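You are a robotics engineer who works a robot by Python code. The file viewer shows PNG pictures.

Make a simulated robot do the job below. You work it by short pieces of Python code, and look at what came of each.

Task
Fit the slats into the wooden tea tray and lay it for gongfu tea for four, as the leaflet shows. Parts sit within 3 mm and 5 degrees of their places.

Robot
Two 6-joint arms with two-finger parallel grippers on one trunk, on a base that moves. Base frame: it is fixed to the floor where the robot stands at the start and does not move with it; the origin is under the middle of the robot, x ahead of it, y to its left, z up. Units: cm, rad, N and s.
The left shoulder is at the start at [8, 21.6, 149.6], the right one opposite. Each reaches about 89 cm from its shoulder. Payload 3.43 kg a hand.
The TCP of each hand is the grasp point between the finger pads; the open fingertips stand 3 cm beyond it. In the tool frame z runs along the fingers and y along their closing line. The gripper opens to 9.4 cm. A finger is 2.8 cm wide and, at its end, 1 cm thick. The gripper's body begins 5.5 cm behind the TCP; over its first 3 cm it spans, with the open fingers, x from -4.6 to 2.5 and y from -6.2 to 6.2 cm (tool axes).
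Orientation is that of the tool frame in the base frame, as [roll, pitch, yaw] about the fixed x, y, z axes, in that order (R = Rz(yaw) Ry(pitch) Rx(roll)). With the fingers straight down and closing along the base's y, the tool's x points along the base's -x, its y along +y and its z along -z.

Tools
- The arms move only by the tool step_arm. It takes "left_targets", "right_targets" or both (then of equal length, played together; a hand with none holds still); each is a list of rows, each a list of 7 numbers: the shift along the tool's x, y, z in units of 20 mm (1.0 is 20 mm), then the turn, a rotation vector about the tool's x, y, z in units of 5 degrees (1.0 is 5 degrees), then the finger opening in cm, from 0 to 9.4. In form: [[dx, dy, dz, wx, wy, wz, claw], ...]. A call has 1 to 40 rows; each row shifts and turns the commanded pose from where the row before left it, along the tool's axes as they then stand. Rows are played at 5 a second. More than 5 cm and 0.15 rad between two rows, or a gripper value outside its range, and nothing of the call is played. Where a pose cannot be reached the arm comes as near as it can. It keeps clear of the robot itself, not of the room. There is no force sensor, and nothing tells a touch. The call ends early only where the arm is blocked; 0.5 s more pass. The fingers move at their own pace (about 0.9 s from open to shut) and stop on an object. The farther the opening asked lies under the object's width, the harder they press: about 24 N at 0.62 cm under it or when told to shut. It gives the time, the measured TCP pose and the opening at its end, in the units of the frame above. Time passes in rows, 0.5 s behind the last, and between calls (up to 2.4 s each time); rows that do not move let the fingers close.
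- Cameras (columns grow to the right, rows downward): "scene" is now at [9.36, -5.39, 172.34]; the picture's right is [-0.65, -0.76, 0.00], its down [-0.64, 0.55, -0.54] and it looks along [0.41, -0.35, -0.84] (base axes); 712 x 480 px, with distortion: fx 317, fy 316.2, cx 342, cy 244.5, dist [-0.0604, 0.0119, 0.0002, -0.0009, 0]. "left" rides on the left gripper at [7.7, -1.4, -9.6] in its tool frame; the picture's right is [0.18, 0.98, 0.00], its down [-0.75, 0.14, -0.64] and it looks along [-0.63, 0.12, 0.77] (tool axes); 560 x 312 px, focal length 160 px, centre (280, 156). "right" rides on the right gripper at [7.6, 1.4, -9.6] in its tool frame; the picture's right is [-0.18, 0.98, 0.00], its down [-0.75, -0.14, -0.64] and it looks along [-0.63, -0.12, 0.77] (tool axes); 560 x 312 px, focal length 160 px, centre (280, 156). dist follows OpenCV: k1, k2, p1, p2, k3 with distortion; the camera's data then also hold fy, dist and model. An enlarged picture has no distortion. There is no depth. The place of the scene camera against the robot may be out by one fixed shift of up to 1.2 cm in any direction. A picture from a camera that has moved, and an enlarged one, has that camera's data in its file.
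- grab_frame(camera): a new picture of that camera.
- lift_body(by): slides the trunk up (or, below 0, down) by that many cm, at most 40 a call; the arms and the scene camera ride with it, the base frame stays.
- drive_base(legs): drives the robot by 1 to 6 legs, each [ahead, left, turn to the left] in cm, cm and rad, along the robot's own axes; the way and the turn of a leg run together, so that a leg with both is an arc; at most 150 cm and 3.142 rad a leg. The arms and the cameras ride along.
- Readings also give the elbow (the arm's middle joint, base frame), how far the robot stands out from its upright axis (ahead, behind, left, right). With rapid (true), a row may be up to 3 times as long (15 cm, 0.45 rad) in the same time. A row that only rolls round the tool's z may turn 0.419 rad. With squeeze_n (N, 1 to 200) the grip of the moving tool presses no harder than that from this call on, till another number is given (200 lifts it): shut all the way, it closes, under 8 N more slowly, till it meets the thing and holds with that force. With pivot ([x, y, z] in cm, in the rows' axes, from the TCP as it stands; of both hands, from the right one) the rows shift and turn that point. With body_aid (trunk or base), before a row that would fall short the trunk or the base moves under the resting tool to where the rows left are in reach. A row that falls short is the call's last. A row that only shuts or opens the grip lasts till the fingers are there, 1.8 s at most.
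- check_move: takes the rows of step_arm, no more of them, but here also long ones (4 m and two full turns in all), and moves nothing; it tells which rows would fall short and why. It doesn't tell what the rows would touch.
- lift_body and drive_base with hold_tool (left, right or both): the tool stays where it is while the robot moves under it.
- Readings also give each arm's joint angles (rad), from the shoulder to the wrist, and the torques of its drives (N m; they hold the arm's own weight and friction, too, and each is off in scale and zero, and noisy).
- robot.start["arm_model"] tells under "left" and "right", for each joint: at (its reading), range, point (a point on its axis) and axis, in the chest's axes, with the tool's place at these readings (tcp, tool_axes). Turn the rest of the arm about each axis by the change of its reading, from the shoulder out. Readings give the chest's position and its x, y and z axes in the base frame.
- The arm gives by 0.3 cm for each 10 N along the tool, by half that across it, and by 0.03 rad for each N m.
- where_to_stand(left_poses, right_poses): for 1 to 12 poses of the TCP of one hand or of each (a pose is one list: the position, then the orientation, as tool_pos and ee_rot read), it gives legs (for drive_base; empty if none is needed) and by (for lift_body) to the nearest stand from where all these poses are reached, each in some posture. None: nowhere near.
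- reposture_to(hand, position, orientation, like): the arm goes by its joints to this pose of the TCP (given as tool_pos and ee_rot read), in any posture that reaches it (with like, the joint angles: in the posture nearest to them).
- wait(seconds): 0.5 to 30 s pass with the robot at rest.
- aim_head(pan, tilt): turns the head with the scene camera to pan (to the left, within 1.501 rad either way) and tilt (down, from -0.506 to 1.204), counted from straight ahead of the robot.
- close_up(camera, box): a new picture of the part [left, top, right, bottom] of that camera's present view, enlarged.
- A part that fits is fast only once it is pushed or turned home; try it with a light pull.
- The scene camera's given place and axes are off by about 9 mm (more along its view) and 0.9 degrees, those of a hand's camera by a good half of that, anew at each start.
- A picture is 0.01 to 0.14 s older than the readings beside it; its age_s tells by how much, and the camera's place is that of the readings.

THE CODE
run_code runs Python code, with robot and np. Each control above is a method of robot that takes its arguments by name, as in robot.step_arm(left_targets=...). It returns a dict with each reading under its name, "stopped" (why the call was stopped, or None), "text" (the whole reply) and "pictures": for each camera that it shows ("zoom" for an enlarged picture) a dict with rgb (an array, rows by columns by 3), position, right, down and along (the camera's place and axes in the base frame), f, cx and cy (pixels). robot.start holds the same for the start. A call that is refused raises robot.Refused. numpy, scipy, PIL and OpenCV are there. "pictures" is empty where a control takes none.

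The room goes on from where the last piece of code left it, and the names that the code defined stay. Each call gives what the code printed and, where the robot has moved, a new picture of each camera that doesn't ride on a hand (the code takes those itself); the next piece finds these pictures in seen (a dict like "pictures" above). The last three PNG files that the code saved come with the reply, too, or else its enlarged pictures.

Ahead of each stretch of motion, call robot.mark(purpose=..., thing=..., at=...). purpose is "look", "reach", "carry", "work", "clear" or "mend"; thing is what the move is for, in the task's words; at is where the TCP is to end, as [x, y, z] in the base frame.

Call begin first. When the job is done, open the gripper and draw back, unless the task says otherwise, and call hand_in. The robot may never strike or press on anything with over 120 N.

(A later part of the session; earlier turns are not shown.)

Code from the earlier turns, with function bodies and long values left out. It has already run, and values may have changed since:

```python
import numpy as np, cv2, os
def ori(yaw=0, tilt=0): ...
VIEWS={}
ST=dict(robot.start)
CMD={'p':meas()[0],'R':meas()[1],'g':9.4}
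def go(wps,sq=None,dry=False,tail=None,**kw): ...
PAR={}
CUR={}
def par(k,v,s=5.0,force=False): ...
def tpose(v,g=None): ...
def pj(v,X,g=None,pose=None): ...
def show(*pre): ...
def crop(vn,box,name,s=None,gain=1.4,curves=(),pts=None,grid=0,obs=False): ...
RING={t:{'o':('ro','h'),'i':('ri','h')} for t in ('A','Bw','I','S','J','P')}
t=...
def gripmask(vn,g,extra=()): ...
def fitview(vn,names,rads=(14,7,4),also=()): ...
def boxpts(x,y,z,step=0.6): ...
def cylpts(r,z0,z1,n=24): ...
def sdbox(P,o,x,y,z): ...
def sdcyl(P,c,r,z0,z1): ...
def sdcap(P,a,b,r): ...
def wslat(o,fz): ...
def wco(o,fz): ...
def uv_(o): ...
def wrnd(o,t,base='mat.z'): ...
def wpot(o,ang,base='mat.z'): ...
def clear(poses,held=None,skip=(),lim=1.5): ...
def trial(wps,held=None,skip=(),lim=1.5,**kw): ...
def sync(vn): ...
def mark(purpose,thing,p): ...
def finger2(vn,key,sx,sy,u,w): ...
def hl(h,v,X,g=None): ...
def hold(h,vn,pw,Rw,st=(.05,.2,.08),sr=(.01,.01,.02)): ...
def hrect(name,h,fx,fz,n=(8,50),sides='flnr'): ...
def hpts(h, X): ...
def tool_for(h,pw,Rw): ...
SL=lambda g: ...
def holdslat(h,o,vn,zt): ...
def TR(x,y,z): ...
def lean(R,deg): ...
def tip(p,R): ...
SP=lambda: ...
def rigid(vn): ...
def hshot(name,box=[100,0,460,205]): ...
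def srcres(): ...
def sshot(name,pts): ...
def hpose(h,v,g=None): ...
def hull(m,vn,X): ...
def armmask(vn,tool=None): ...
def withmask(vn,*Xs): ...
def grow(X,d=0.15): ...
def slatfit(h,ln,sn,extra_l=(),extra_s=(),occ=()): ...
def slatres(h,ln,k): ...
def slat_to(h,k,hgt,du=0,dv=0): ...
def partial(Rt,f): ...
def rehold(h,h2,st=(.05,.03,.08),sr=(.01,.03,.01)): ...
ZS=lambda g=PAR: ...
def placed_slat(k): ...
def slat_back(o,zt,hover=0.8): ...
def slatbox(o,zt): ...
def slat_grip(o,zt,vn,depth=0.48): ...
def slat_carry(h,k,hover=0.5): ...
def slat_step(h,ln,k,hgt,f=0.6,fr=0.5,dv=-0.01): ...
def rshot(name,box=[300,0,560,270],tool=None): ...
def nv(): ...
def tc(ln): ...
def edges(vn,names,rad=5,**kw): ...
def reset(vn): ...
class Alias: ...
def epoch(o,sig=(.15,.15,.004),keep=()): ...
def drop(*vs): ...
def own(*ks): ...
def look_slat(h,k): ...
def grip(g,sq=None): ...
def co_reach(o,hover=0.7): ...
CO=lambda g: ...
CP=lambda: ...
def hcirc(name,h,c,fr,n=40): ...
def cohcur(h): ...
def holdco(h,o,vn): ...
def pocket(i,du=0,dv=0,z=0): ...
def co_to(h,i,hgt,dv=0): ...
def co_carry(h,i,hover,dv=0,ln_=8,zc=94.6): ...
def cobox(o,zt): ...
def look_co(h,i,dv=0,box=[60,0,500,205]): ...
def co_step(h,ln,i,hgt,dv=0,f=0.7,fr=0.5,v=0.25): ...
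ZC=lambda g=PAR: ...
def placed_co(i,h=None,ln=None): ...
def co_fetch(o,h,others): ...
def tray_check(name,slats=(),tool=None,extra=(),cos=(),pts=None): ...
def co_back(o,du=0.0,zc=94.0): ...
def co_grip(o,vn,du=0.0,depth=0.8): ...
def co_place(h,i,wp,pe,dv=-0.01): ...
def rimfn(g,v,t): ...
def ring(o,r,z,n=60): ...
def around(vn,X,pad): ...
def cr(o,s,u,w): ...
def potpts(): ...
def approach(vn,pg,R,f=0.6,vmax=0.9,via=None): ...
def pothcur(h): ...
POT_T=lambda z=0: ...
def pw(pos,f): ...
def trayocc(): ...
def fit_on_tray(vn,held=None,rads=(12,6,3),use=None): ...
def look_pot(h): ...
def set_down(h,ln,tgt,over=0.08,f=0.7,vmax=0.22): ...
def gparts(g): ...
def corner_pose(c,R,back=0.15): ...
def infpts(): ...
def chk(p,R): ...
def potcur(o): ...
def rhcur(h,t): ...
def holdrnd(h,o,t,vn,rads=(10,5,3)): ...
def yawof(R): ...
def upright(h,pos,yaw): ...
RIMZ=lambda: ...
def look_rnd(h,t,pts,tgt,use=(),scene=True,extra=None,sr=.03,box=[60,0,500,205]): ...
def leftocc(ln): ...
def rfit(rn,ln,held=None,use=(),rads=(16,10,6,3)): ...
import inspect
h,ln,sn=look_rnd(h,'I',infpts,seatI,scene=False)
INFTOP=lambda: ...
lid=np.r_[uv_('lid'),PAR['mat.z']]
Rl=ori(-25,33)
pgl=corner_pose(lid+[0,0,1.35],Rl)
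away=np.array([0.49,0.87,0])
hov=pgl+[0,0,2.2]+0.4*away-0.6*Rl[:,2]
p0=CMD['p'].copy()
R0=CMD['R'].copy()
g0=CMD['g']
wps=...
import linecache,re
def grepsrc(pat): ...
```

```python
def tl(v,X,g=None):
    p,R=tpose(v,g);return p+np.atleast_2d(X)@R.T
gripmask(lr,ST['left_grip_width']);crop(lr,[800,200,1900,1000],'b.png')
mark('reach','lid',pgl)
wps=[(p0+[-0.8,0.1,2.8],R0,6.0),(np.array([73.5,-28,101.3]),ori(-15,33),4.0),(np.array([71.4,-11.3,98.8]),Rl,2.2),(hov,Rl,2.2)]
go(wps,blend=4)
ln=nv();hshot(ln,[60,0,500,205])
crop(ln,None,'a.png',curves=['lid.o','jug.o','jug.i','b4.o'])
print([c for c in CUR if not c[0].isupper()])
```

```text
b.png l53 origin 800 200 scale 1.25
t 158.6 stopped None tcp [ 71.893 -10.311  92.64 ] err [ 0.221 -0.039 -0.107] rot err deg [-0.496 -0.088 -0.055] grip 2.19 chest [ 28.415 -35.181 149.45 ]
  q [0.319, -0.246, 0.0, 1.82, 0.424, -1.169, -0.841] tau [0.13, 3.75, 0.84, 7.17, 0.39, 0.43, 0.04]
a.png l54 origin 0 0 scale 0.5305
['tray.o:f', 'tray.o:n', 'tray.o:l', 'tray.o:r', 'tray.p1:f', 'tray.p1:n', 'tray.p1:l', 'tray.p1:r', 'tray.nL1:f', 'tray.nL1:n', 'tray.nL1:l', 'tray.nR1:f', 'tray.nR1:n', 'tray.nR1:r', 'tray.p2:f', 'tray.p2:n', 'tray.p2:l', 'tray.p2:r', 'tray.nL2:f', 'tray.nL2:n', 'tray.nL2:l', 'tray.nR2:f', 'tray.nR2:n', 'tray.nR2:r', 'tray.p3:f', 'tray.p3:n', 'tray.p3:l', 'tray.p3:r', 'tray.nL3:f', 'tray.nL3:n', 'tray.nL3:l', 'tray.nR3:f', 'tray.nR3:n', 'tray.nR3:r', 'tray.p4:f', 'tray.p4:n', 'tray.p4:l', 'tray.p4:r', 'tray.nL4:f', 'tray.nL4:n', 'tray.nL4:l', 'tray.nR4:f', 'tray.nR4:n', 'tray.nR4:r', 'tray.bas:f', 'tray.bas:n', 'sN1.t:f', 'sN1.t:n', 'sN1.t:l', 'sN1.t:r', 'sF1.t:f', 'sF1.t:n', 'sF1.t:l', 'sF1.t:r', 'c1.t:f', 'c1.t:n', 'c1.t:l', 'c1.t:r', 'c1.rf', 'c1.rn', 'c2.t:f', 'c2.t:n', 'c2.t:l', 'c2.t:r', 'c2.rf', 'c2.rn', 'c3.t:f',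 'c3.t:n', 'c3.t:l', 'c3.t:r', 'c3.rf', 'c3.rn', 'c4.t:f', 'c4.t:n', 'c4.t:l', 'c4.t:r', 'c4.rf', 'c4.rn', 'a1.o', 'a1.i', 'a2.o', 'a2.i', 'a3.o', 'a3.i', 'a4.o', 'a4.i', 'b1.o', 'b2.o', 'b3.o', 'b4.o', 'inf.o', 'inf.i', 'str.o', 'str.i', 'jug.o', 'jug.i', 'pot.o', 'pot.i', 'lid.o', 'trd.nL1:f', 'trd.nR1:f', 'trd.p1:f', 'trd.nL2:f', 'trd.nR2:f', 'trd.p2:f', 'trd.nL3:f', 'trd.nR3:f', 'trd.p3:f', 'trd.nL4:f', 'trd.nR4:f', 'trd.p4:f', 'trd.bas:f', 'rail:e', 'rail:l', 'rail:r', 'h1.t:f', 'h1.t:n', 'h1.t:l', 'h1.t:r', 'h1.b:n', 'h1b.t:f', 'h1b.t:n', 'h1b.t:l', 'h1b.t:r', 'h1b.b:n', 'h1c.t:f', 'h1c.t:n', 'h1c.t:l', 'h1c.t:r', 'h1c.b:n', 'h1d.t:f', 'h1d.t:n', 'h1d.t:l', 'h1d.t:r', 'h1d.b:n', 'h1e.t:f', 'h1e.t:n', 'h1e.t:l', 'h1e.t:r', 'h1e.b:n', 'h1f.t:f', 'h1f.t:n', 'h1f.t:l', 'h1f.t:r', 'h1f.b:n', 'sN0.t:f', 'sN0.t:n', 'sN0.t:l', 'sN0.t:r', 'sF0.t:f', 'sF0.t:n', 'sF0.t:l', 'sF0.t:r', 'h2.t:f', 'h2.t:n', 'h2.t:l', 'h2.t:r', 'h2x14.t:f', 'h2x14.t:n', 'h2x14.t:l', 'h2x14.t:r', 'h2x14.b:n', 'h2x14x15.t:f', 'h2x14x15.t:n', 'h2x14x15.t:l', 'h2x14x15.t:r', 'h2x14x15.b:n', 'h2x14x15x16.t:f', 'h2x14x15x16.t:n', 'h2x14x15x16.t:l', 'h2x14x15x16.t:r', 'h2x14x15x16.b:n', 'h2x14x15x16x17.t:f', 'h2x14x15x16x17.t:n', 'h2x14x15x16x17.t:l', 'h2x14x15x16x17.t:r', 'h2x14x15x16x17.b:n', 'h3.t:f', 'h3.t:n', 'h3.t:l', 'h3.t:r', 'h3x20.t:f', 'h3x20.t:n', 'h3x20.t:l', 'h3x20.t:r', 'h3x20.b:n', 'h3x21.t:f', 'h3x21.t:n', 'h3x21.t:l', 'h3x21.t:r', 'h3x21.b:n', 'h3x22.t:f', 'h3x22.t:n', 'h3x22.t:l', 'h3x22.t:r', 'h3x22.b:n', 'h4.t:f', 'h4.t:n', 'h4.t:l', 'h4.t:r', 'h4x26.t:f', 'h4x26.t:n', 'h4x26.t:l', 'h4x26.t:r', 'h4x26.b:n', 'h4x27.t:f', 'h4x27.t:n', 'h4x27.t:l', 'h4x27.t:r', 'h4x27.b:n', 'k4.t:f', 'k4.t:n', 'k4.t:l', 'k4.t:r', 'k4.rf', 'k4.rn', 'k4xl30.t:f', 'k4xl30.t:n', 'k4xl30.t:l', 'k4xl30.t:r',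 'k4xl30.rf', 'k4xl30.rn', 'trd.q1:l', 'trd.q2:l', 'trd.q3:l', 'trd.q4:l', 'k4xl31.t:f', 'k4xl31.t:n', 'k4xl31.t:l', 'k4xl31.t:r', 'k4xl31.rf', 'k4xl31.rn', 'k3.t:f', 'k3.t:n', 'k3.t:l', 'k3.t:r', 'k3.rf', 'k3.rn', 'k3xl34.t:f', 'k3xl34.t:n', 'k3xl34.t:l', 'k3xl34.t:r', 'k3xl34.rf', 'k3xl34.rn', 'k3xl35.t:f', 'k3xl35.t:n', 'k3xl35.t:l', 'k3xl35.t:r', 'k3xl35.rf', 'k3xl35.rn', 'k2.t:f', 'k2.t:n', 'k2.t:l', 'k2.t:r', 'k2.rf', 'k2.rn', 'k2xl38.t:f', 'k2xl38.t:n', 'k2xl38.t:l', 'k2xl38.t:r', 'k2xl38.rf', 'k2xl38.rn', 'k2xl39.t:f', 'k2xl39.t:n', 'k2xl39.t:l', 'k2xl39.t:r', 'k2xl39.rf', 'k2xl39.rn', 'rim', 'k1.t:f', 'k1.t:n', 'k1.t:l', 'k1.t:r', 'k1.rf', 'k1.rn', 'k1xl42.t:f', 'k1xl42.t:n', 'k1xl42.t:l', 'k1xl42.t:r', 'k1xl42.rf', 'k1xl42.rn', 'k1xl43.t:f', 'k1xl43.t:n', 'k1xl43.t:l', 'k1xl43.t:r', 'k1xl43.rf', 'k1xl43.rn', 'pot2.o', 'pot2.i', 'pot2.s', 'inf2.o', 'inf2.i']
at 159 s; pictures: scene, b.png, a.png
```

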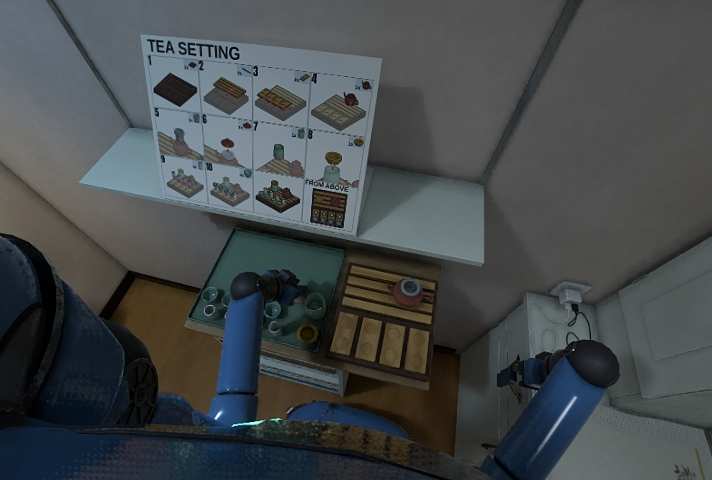

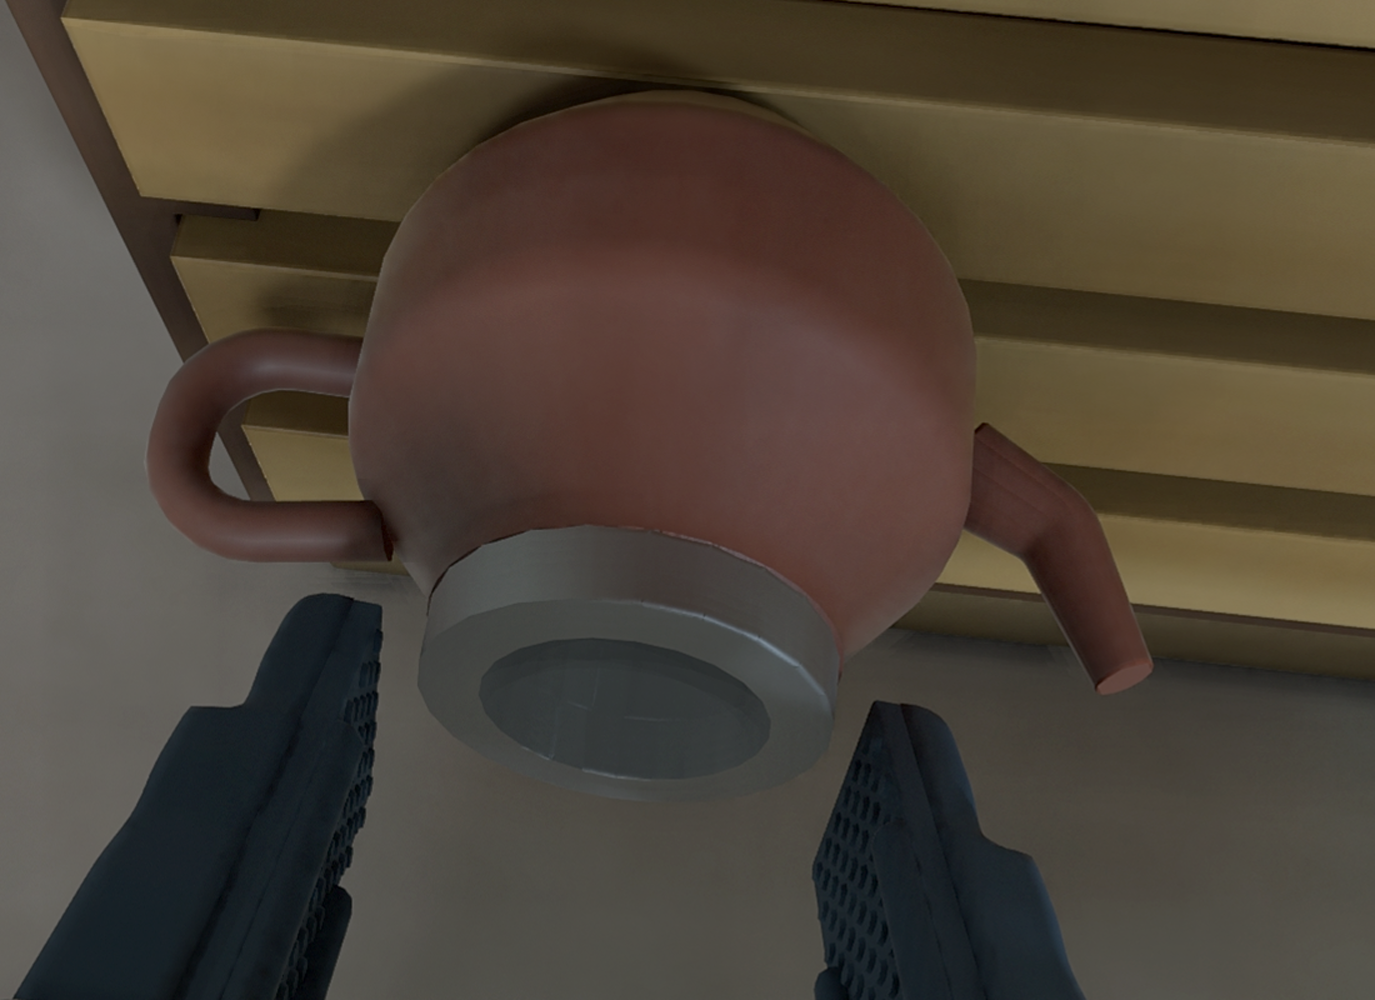

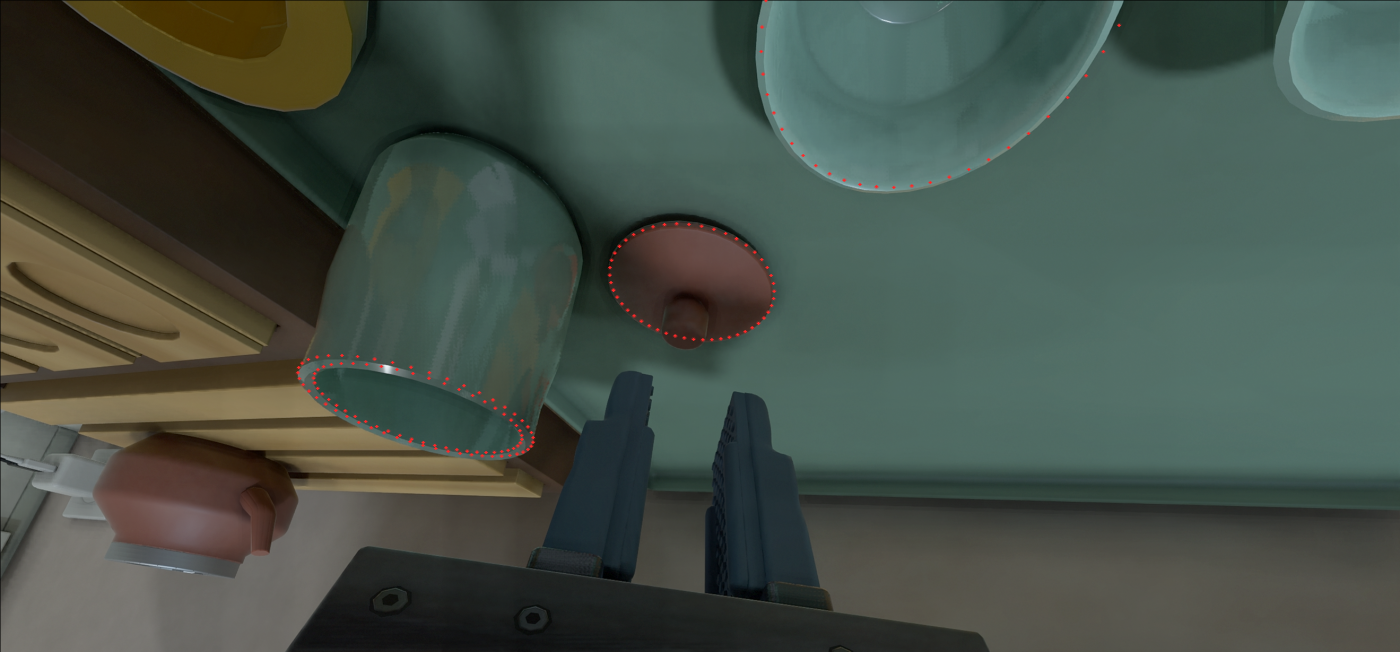

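```python
fitview(ln,['jug.','b4.','b3.','lid.'],rads=(16,8,4));tc(ln)
kn=np.vstack([np.c_[0.66*np.cos(t:=np.linspace(0,2*np.pi,24)),0.66*np.sin(t),np.full(24,z)] for z in (1.2,2.25)])+lid
crop(ln,[1080,360,1540,720],'a.png',curves=[kn,'lid.o'],gain=2)
crop(ln,[1080,360,1540,720],'b.png',gain=2)
crop(ln,[100,750,700,1150],'c.png',gain=1.6,curves=['inf2.o','pot2.o'])
```

```text
median |res| px {'l54': (0.79, 165)}
l54 true [ 71.816 -10.209  92.562] true-cmd [ 0.144  0.063 -0.185] [-0.418 -0.107 -0.241]
a.png l54 origin 1080 360 scale 2.7778
b.png l54 origin 1080 360 scale 2.7778
c.png l54 origin 100 750 scale 2.3333
at 159 s; pictures: a.png, b.png, c.png
```

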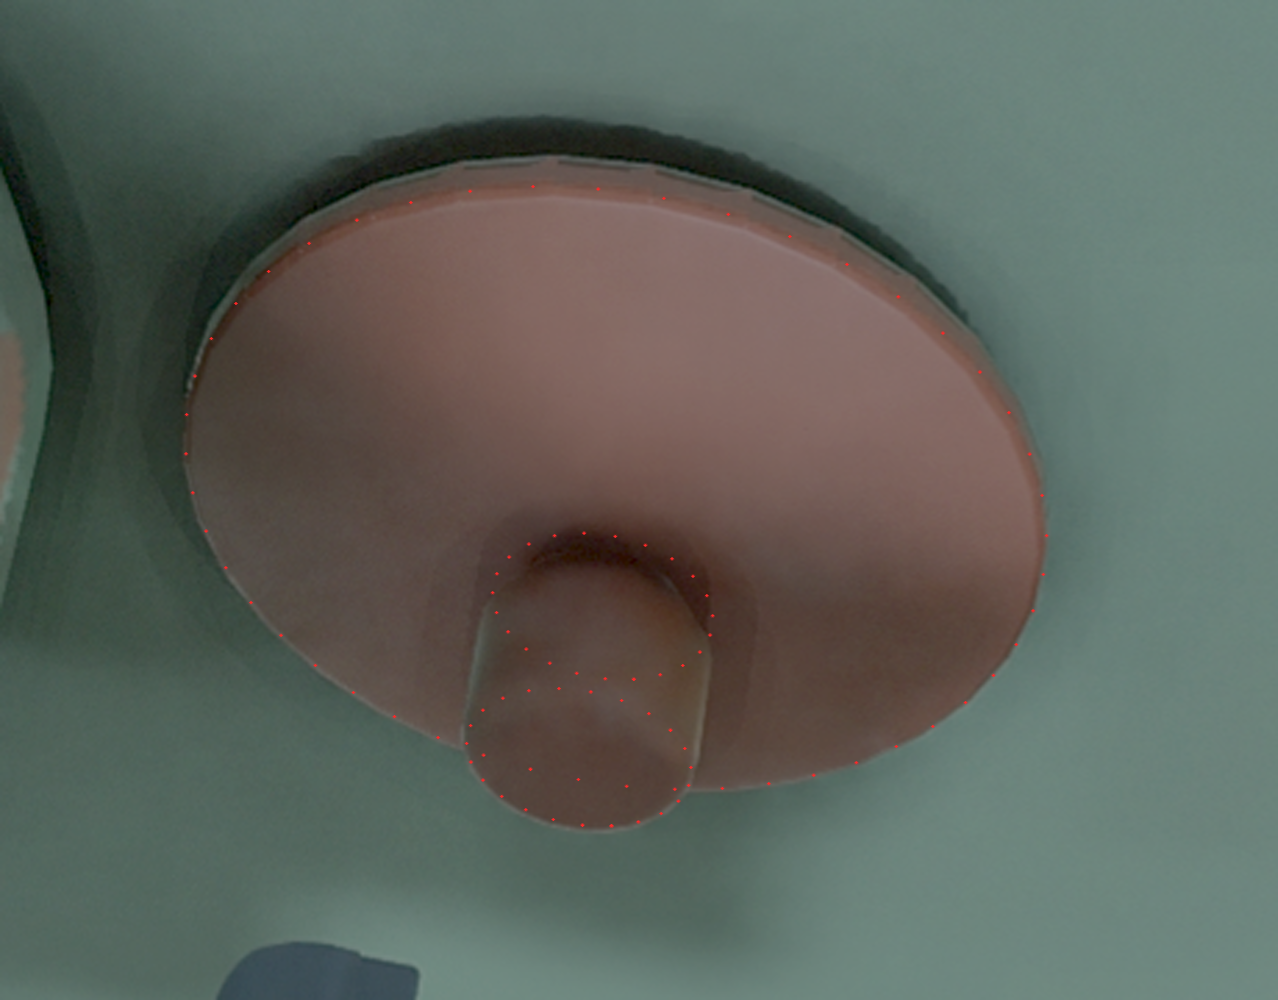

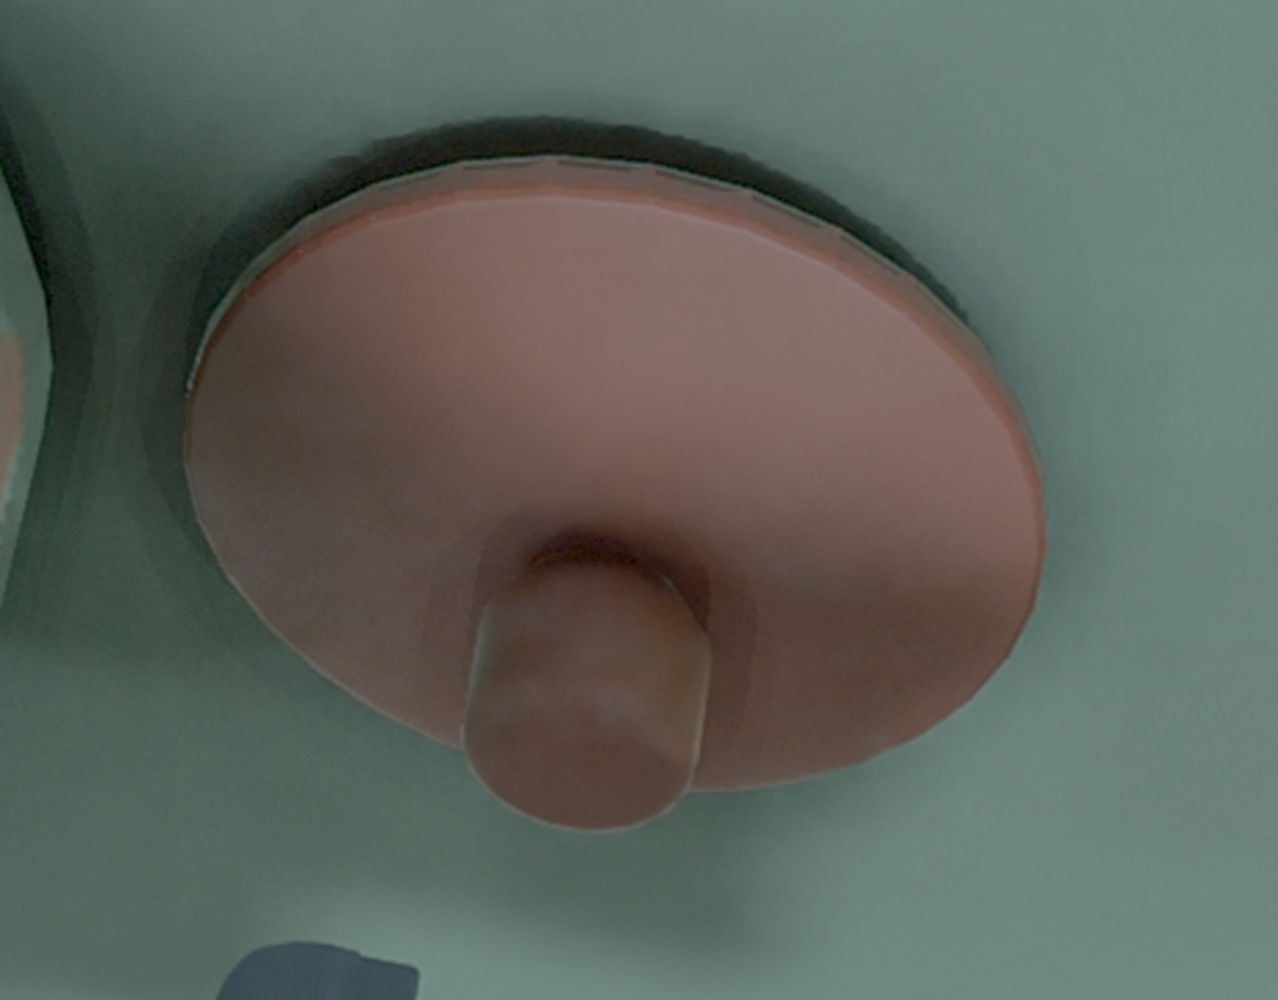

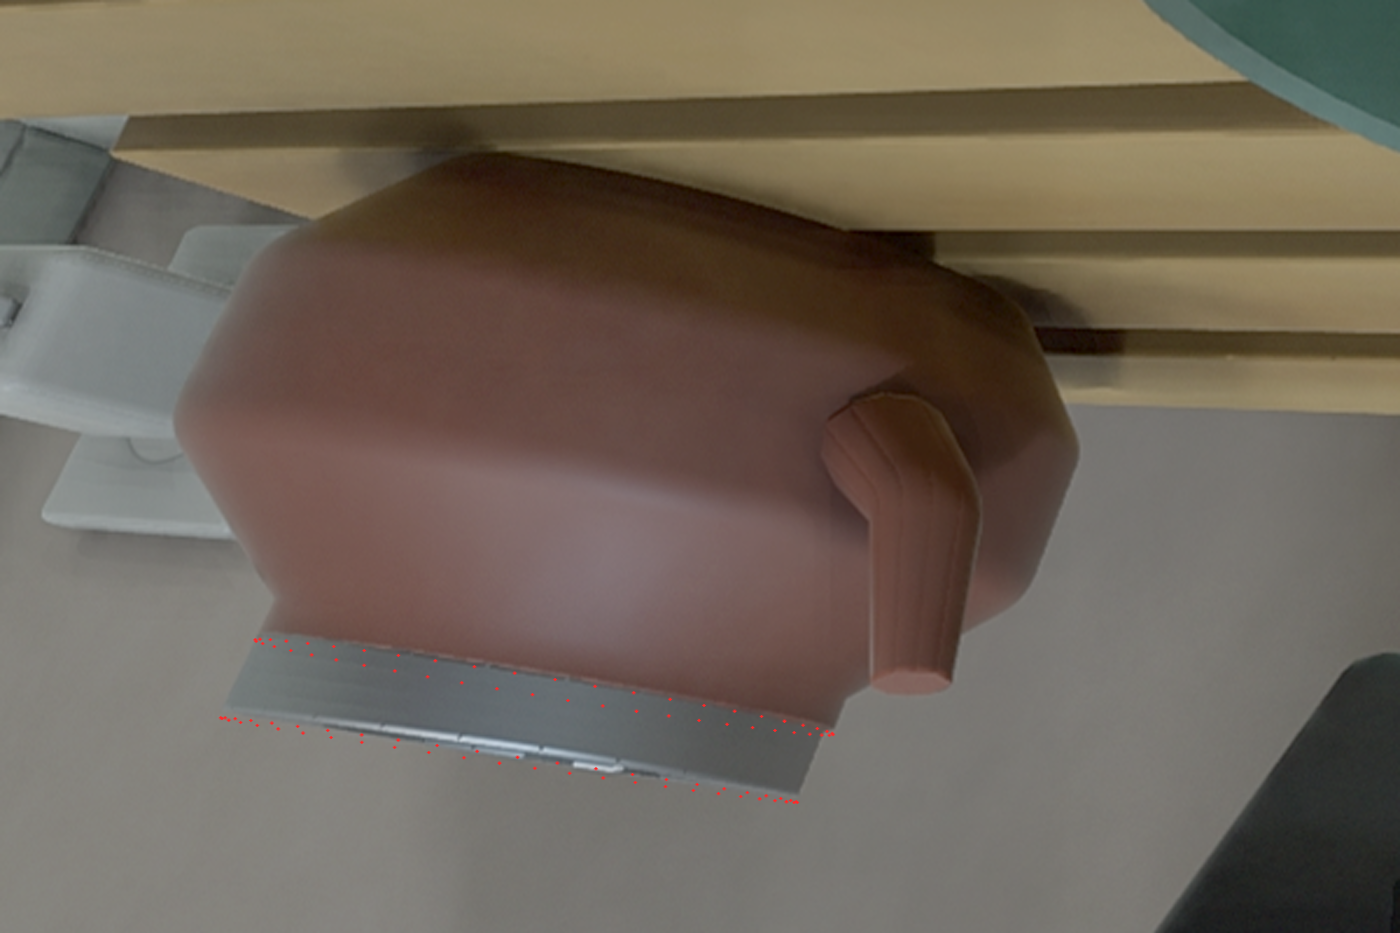

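```python
pgl=corner_pose(lid+[0,0,1.38],Rl,back=0.1)
mark('reach','lid',pgl)
approach(ln,pgl,Rl,via=pgl+[0,0,1.1])
drop([ln]);ln=nv();hshot(ln,[60,0,500,205])
fitview(ln,['jug.','b4.','b3.','lid.'],rads=(16,8,4));tc(ln)
p,R=tpose(ln);print('off',p-pgl,'knob in tool',R.T@(lid+[0,0,1.85]-p))
crop(ln,[600,200,1900,1100],'a.png',curves=[kn,'lid.o'],gain=2)
```

```text
t 159.9 stopped None tcp [ 71.971 -10.78   90.13 ] err [ 0.153 -0.001  0.056] rot err deg [ 0.098  0.141 -0.111] grip 2.19 chest [ 28.415 -35.181 149.45 ]
  q [0.291, -0.237, 0.0, 1.737, 0.419, -1.087, -0.846] tau [0.06, 3.56, 1.04, 6.66, 0.5, 0.51, 0.03]
median |res| px {'l55': (0.59, 154)}
l55 true [ 71.856 -10.725  90.06 ] true-cmd [ 0.039  0.054 -0.014] [ 0.134  0.17  -0.113]
off [ 0.039  0.054 -0.014] knob in tool [ 1.052 -0.067  2.846]
a.png l55 origin 600 200 scale 1.0769
at 160 s; pictures: scene, a.png
```

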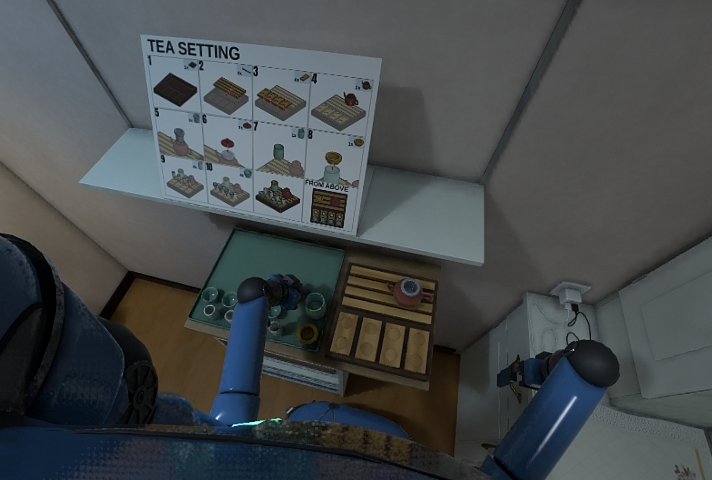

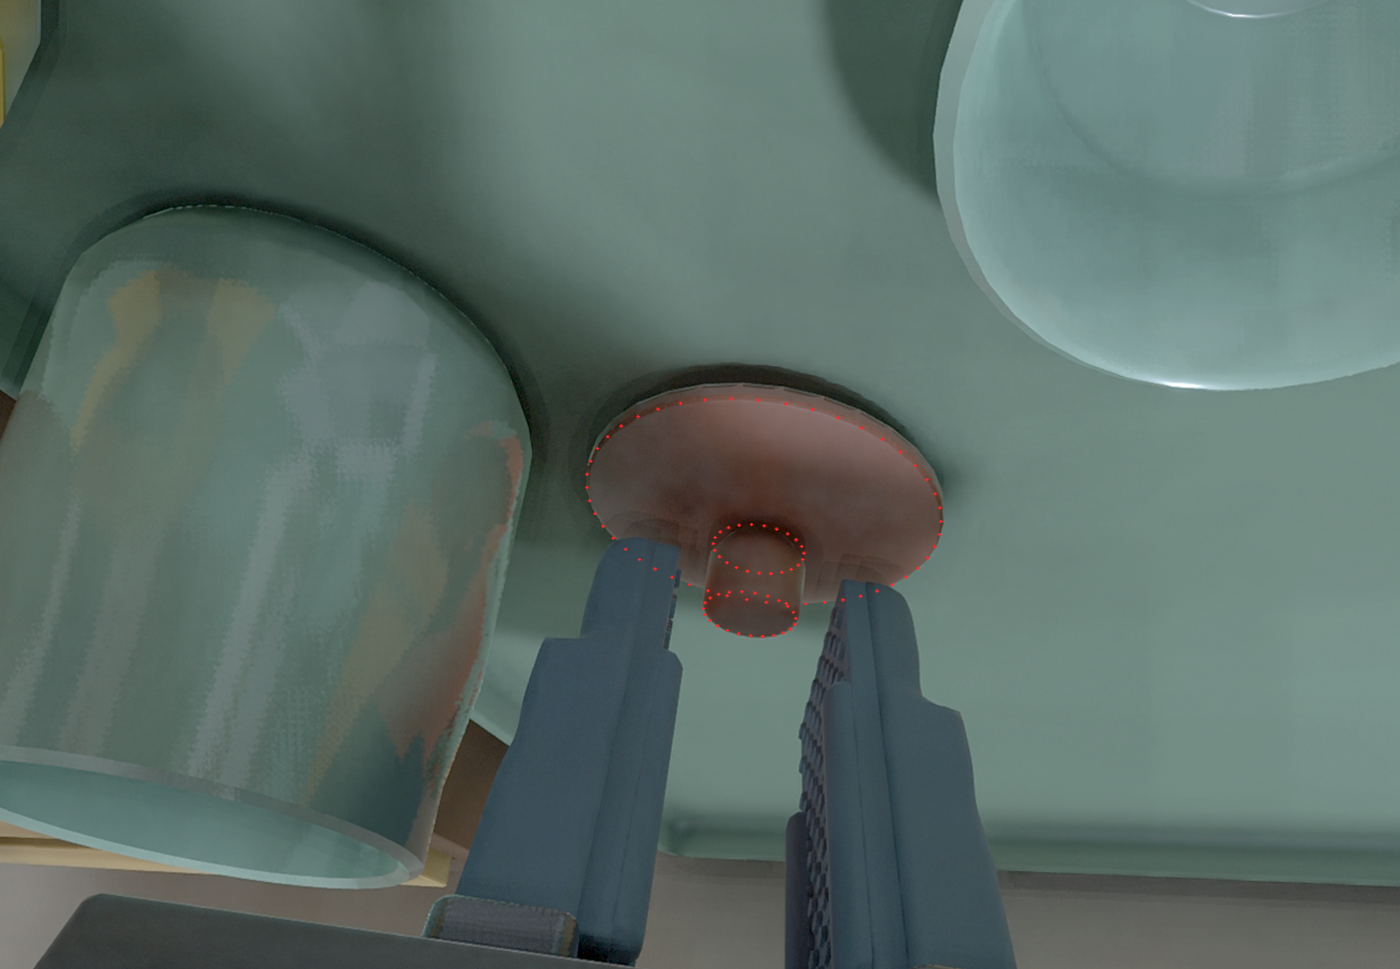

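```python
grip(0.6,sq=12)
drop([ln]);ln=nv();hshot(ln,[60,0,500,205])
fitview(ln,['jug.','b4.','b3.'],rads=(16,8,4));tc(ln)
RING['Ld']={'o':('ro','h'),'k':('rk','hk')};par('Ld.rk',0.66,0.02,True);par('Ld.hk',2.26,0.02,True)
h='Ld0';holdrnd(h,'lid','Ld',ln)
crop(ln,[1080,460,1640,920],'a.png',obs=True,curves=['Ld0.o','Ld0.k'],gain=2)
```

```text
t 160.9 stopped None tcp [ 71.989 -10.772  90.15 ] err [0.171 0.008 0.076] rot err deg [ 0.098  0.141 -0.111] grip 1.32 chest [ 28.397 -35.189 149.45 ]
  q [0.293, -0.237, 0.0, 1.737, 0.419, -1.089, -0.846] tau [-0.1, 2.84, 0.95, 6.53, 0.25, 0.22, 0.03]
median |res| px {'l56': (0.48, 115)}
l56 true [ 71.873 -10.721  90.083] true-cmd [0.055 0.059 0.009] [ 0.125  0.132 -0.09 ]
median |res| px {'l56': (0.4, 54)}
Ld0.tx=2.094(0.025)  Ld0.rx=0.007(0.005)  Ld0.ty=-0.000(0.010)  Ld0.ry=0.005(0.006)  Ld0.tz=4.361(0.043)  Ld0.rz=0.000(0.001)
moved [-0.001  0.089  0.035] tilt [ 0.311 -0.402]
a.png l56 origin 1080 460 scale 2.1739
at 161 s; pictures: scene, a.png
```

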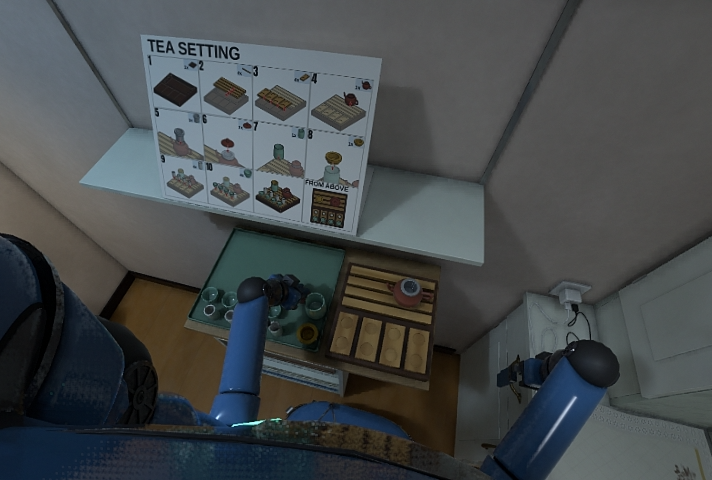

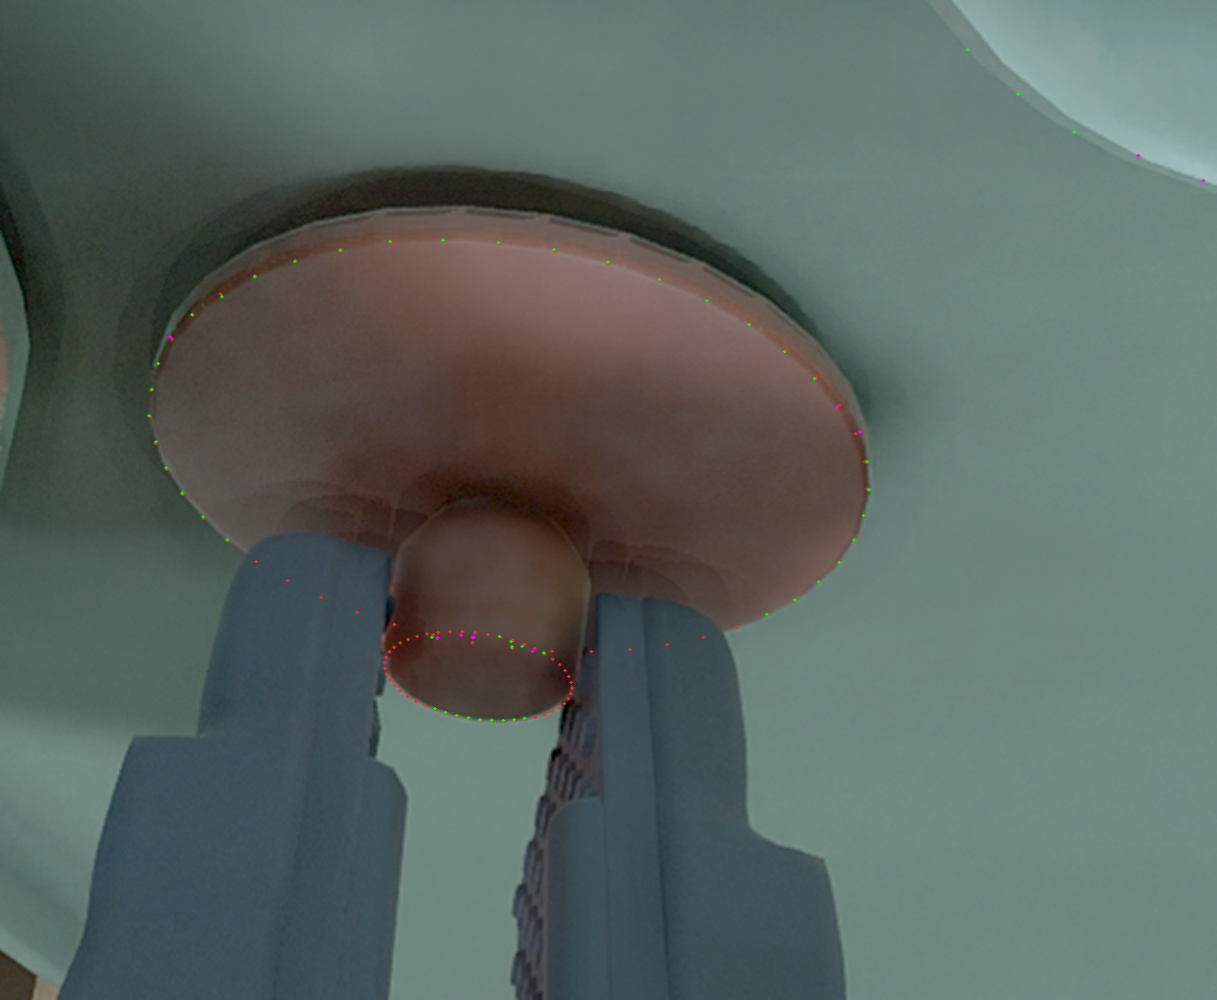

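```python
for z in (0.3,0.35,0.4,0.45,0.5,0.655):
    X=hl(h,ln,np.c_[2.58*np.cos(t:=np.linspace(0,2*np.pi,200)),2.58*np.sin(t),np.full(200,z)]);uv=pj(VIEWS[ln],X);print(z,(uv[:,1].min()-460+.5)*2.1739)
def lidpts(): return np.vstack([cylpts(1.75,-0.09,0.4),cylpts(2.58,0.4,0.7),cylpts(1.5,.7,1.1),cylpts(0.66,1.1,2.26)])
seatL=np.r_[uv_('inf2'),INFTOP()-0.42]
ph,Rh=upright(h,seatL+[0,0,1.0],-8)
sync(ln);p0=CMD['p'].copy();R0=CMD['R'].copy()
wps=[(p0+0.5*away+[0,0,3],R0),(p0+0.7*away+[0,0,10.0],R0),(ph+[-1.8,10,1.2],Rh),(ph+[0,0,0.9],Rh),(ph,Rh)]
trial(wps,held=hpts(h,lidpts()),blend=4,lim=3.0)
```

```text
0.3 192.4470856082853
0.35 199.22032088531122
0.4 206.00917569467566
0.45 212.81370412826823
0.5 219.63396052804464
0.655 240.8772978293814
20 rows; ik err 0.0 q5 min -1.36 q6 -0.84 0.56 q4 0.42 | {'fingers-mat': (2.22, 0), 'held-mat': (0.76, 0), 'camera-a4': (2.91, 0), 'fingers-jug': (1.73, 0), 'held-jug': (0.96, 0), 'held-pot2': (1.39, 19), 'held-inf2': (0.49, 19), 'fingers-inf2': (1.93, 19), 'body-shelf': (2.94, 17), 'forearm-shelf': (2.9, 17), 'fingers-pot2': (2.83, 19)}
every row is in reach
at 161 s; pictures: scene
```

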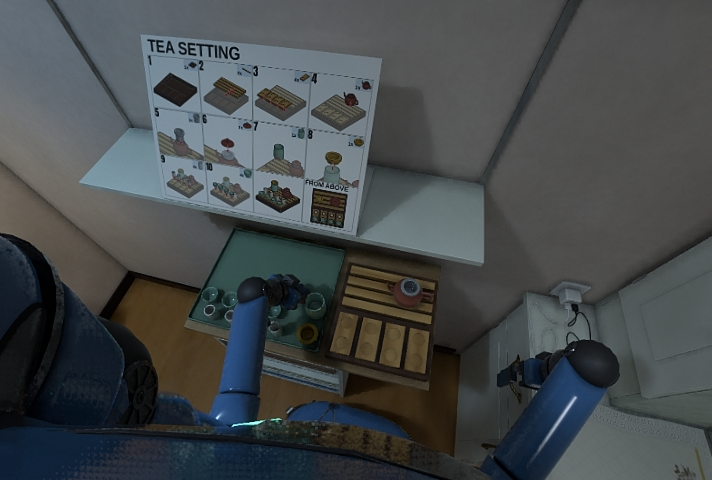

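```python
seatL=np.r_[uv_('inf2'),INFTOP()-0.41]
mark('carry','lid',ph-[0,0,1.0])
drop([ln])
go(wps,blend=4,vmax=2.8)
h,ln,sn=look_rnd(h,'Ld',lidpts,seatL,use=['inf2.o'],scene=True)
crop(ln,[800,300,1900,1100],'a.png',obs=True,curves=[h+'.o','inf2.o','inf2.i','pot2.o'],gain=2)
crop(sn,None,'b.png',obs=True,curves=[h+'.o','inf2.o'],gain=2)
```

```text
t 165.5 stopped None tcp [ 77.861 -40.523 101.49 ] err [ 0.1   -0.025  0.184] rot err deg [-0.164 -0.16  -0.148] grip 1.31 chest [ 28.511 -35.127 149.36 ]
  q [-0.695, 0.11, 0.0, 1.724, -0.298, -1.333, 0.552] tau [-0.77, 8.13, 1.19, 6.76, -0.46, 0.64, 0.08]
median |res| px {'l57': (0.25, 293), 'sl57': (0.18, 371)}
foot off [-0.051 -0.042  1.119] tilt [ 0.134 -0.134]
Ll57.tx=2.106(0.025)  Ll57.rx=0.013(0.006)  Ll57.ty=-0.001(0.010)  Ll57.ry=0.007(0.006)  Ll57.tz=4.348(0.041)  Ll57.rz=-0.000(0.001)
l57 true [ 77.725 -40.527 101.431] true-cmd [-0.035 -0.029  0.125] [-0.152 -0.024 -0.251]
a.png l57 origin 800 300 scale 1.25
b.png sl57 origin 0 0 scale 1.2626
at 166 s; pictures: scene, a.png, b.png
```

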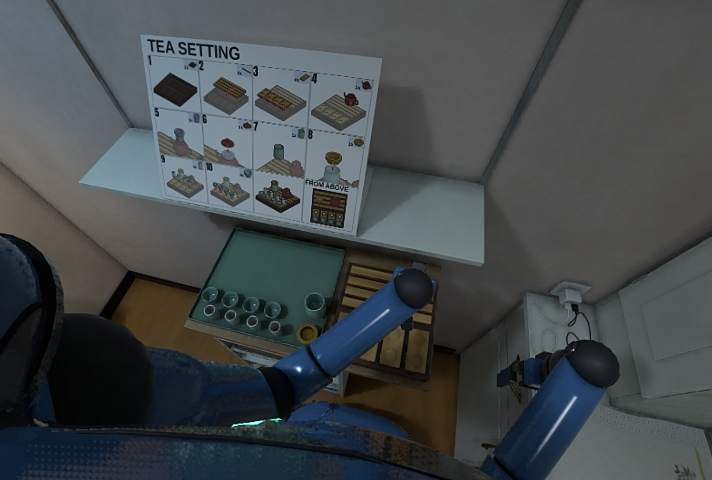

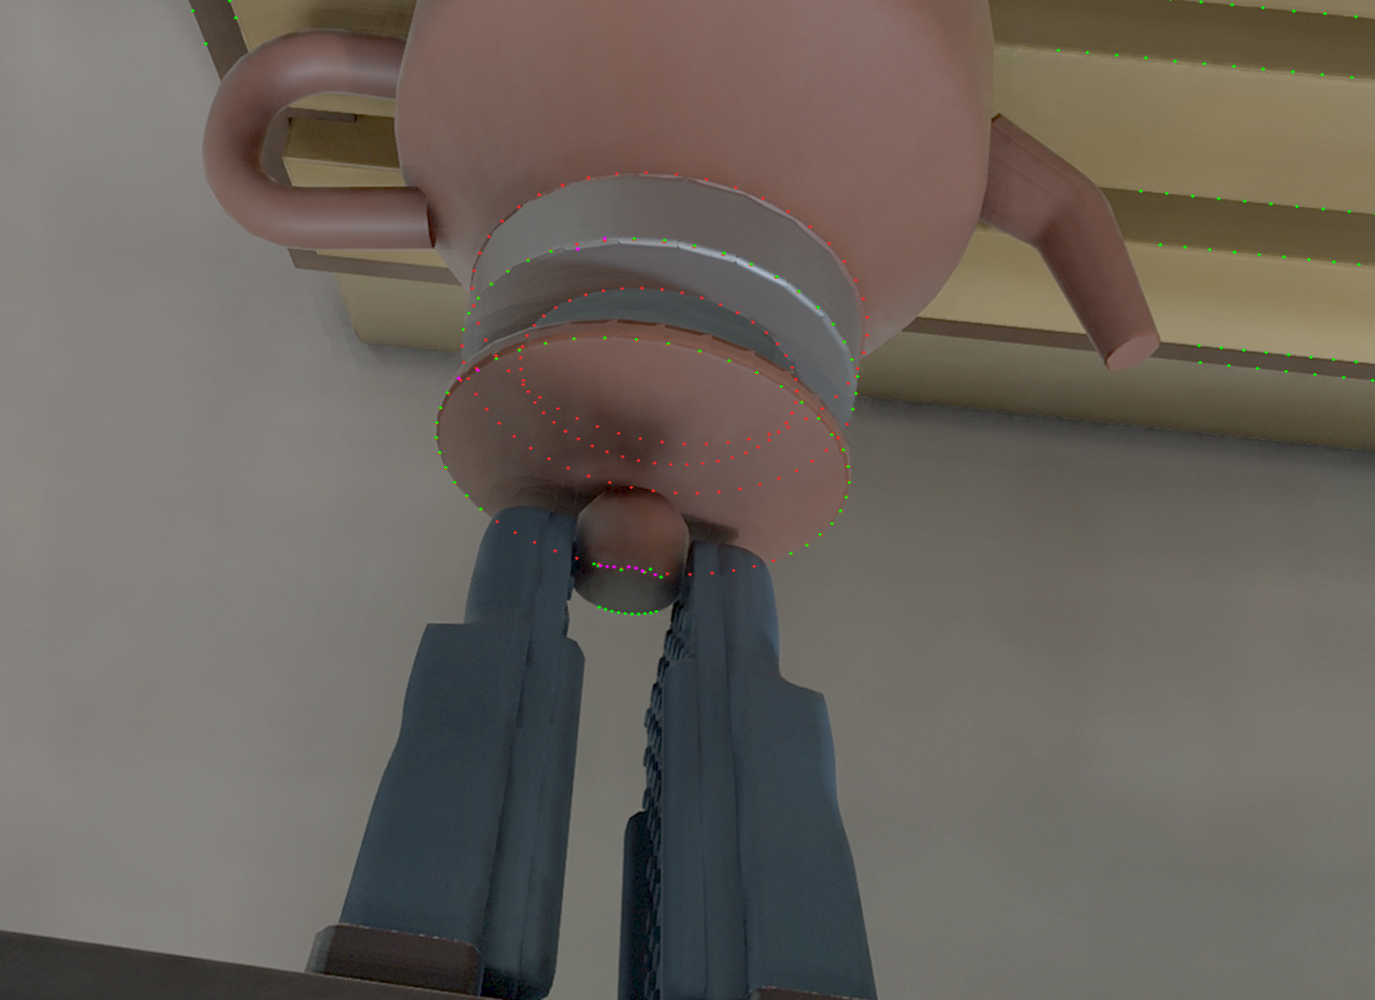

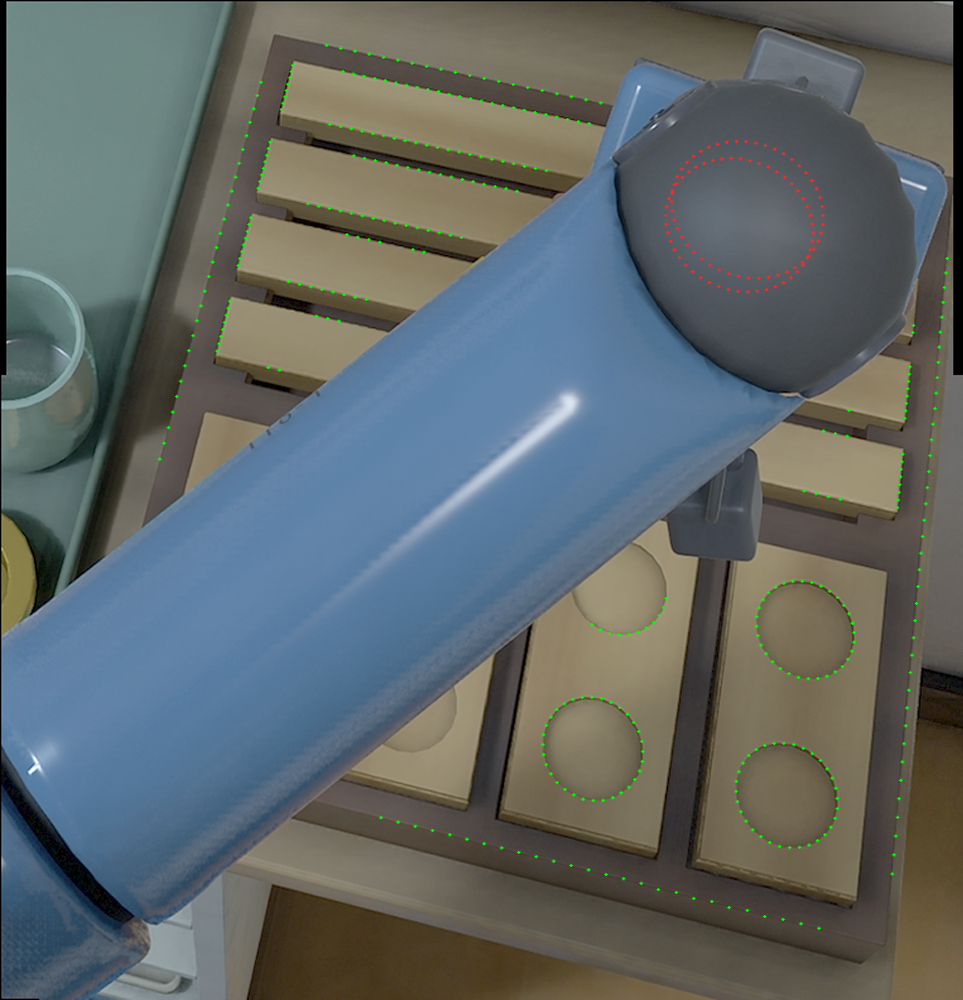

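```python
show('r3');print(own('r3'),VIEWS['r3'].get('k'))
def rview(rn,ln,box=[300,0,560,270],like='r3'):
    rshot(rn,box,tool=ln)
    for k in own(like): PAR[k.replace(like,rn)]=PAR[k]
rview('r4',ln)
rfit('r4',ln,held=hl(h,ln,grow(lidpts(),.15)),use=['inf2.o'],rads=(10,6,3))
uv=pj(VIEWS['r4'],seatL[None])[0];print(uv)
pl=hl(h,ln,np.c_[1.7*np.cos(t:=np.linspace(0,2*np.pi,40)),1.7*np.sin(t),np.full(40,-0.09)])
bx=[uv[0]-160,uv[1]-130,uv[0]+160,uv[1]+130]
crop('r4',bx,'a.png',curves=[h+'.o','inf2.o','inf2.i',pl],gain=2);crop('r4',bx,'b.png',gain=2)
```

```text
r3.tx=0.004  r3.rx=0.000  r3.ty=0.125  r3.ry=-0.001  r3.tz=-0.043  r3.rz=-0.001
<function own.<locals>.<lambda> at 0x7f6309836fc0> r3
Traceback (most recent call last):
  File "code112", line 5, in <module>
    rview('r4',ln)
    ~~~~~^^^^^^^^^
  File "code112", line 4, in rview
    for k in own(like): PAR[k.replace(like,rn)]=PAR[k]
             ~~~^^^^^^
TypeError: 'function' object is not iterable
at 166 s; pictures: 2114_zoom.png, 2115_zoom.png, 2116_zoom.png
```

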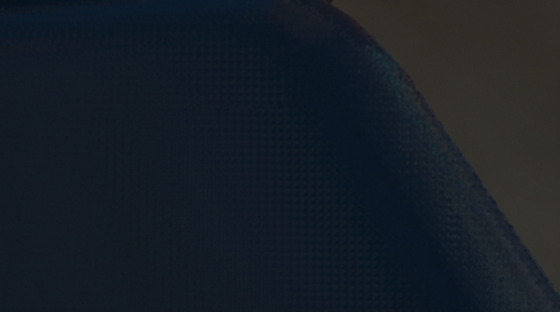

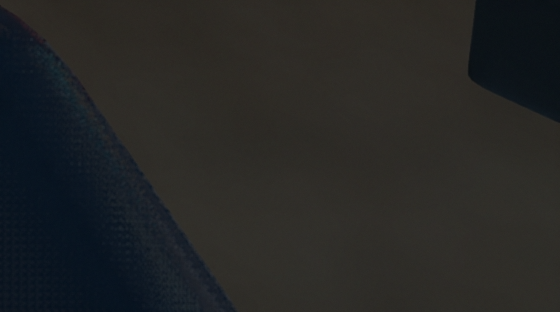

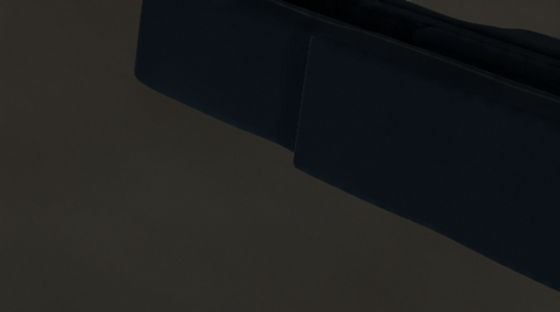

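```python
def rview(rn,ln,box=[300,0,560,270],like='r3'):
    rshot(rn,box,tool=ln)
    for k in 'tx ty tz rx ry rz'.split(): PAR[f'{rn}.{k}']=PAR[f'{like}.{k}']
rview('r4',ln)
rfit('r4',ln,held=hl(h,ln,grow(lidpts(),.15)),use=['inf2.o'],rads=(10,6,3))
uv=pj(VIEWS['r4'],seatL[None])[0];print(uv)
pl=hl(h,ln,np.c_[1.7*np.cos(t:=np.linspace(0,2*np.pi,40)),1.7*np.sin(t),np.full(40,-0.09)])
bx=[uv[0]-160,uv[1]-130,uv[0]+160,uv[1]+130]
crop('r4',bx,'a.png',curves=[h+'.o','inf2.o','inf2.i',pl],gain=2);crop('r4',bx,'b.png',gain=2);
```

```text
median |res| px {'r4': (0.33, 291)}
[1108.312 1182.154]
a.png r4 origin 948 1052 scale 3.8462
b.png r4 origin 948 1052 scale 3.8462
at 166 s; pictures: a.png, b.png
```

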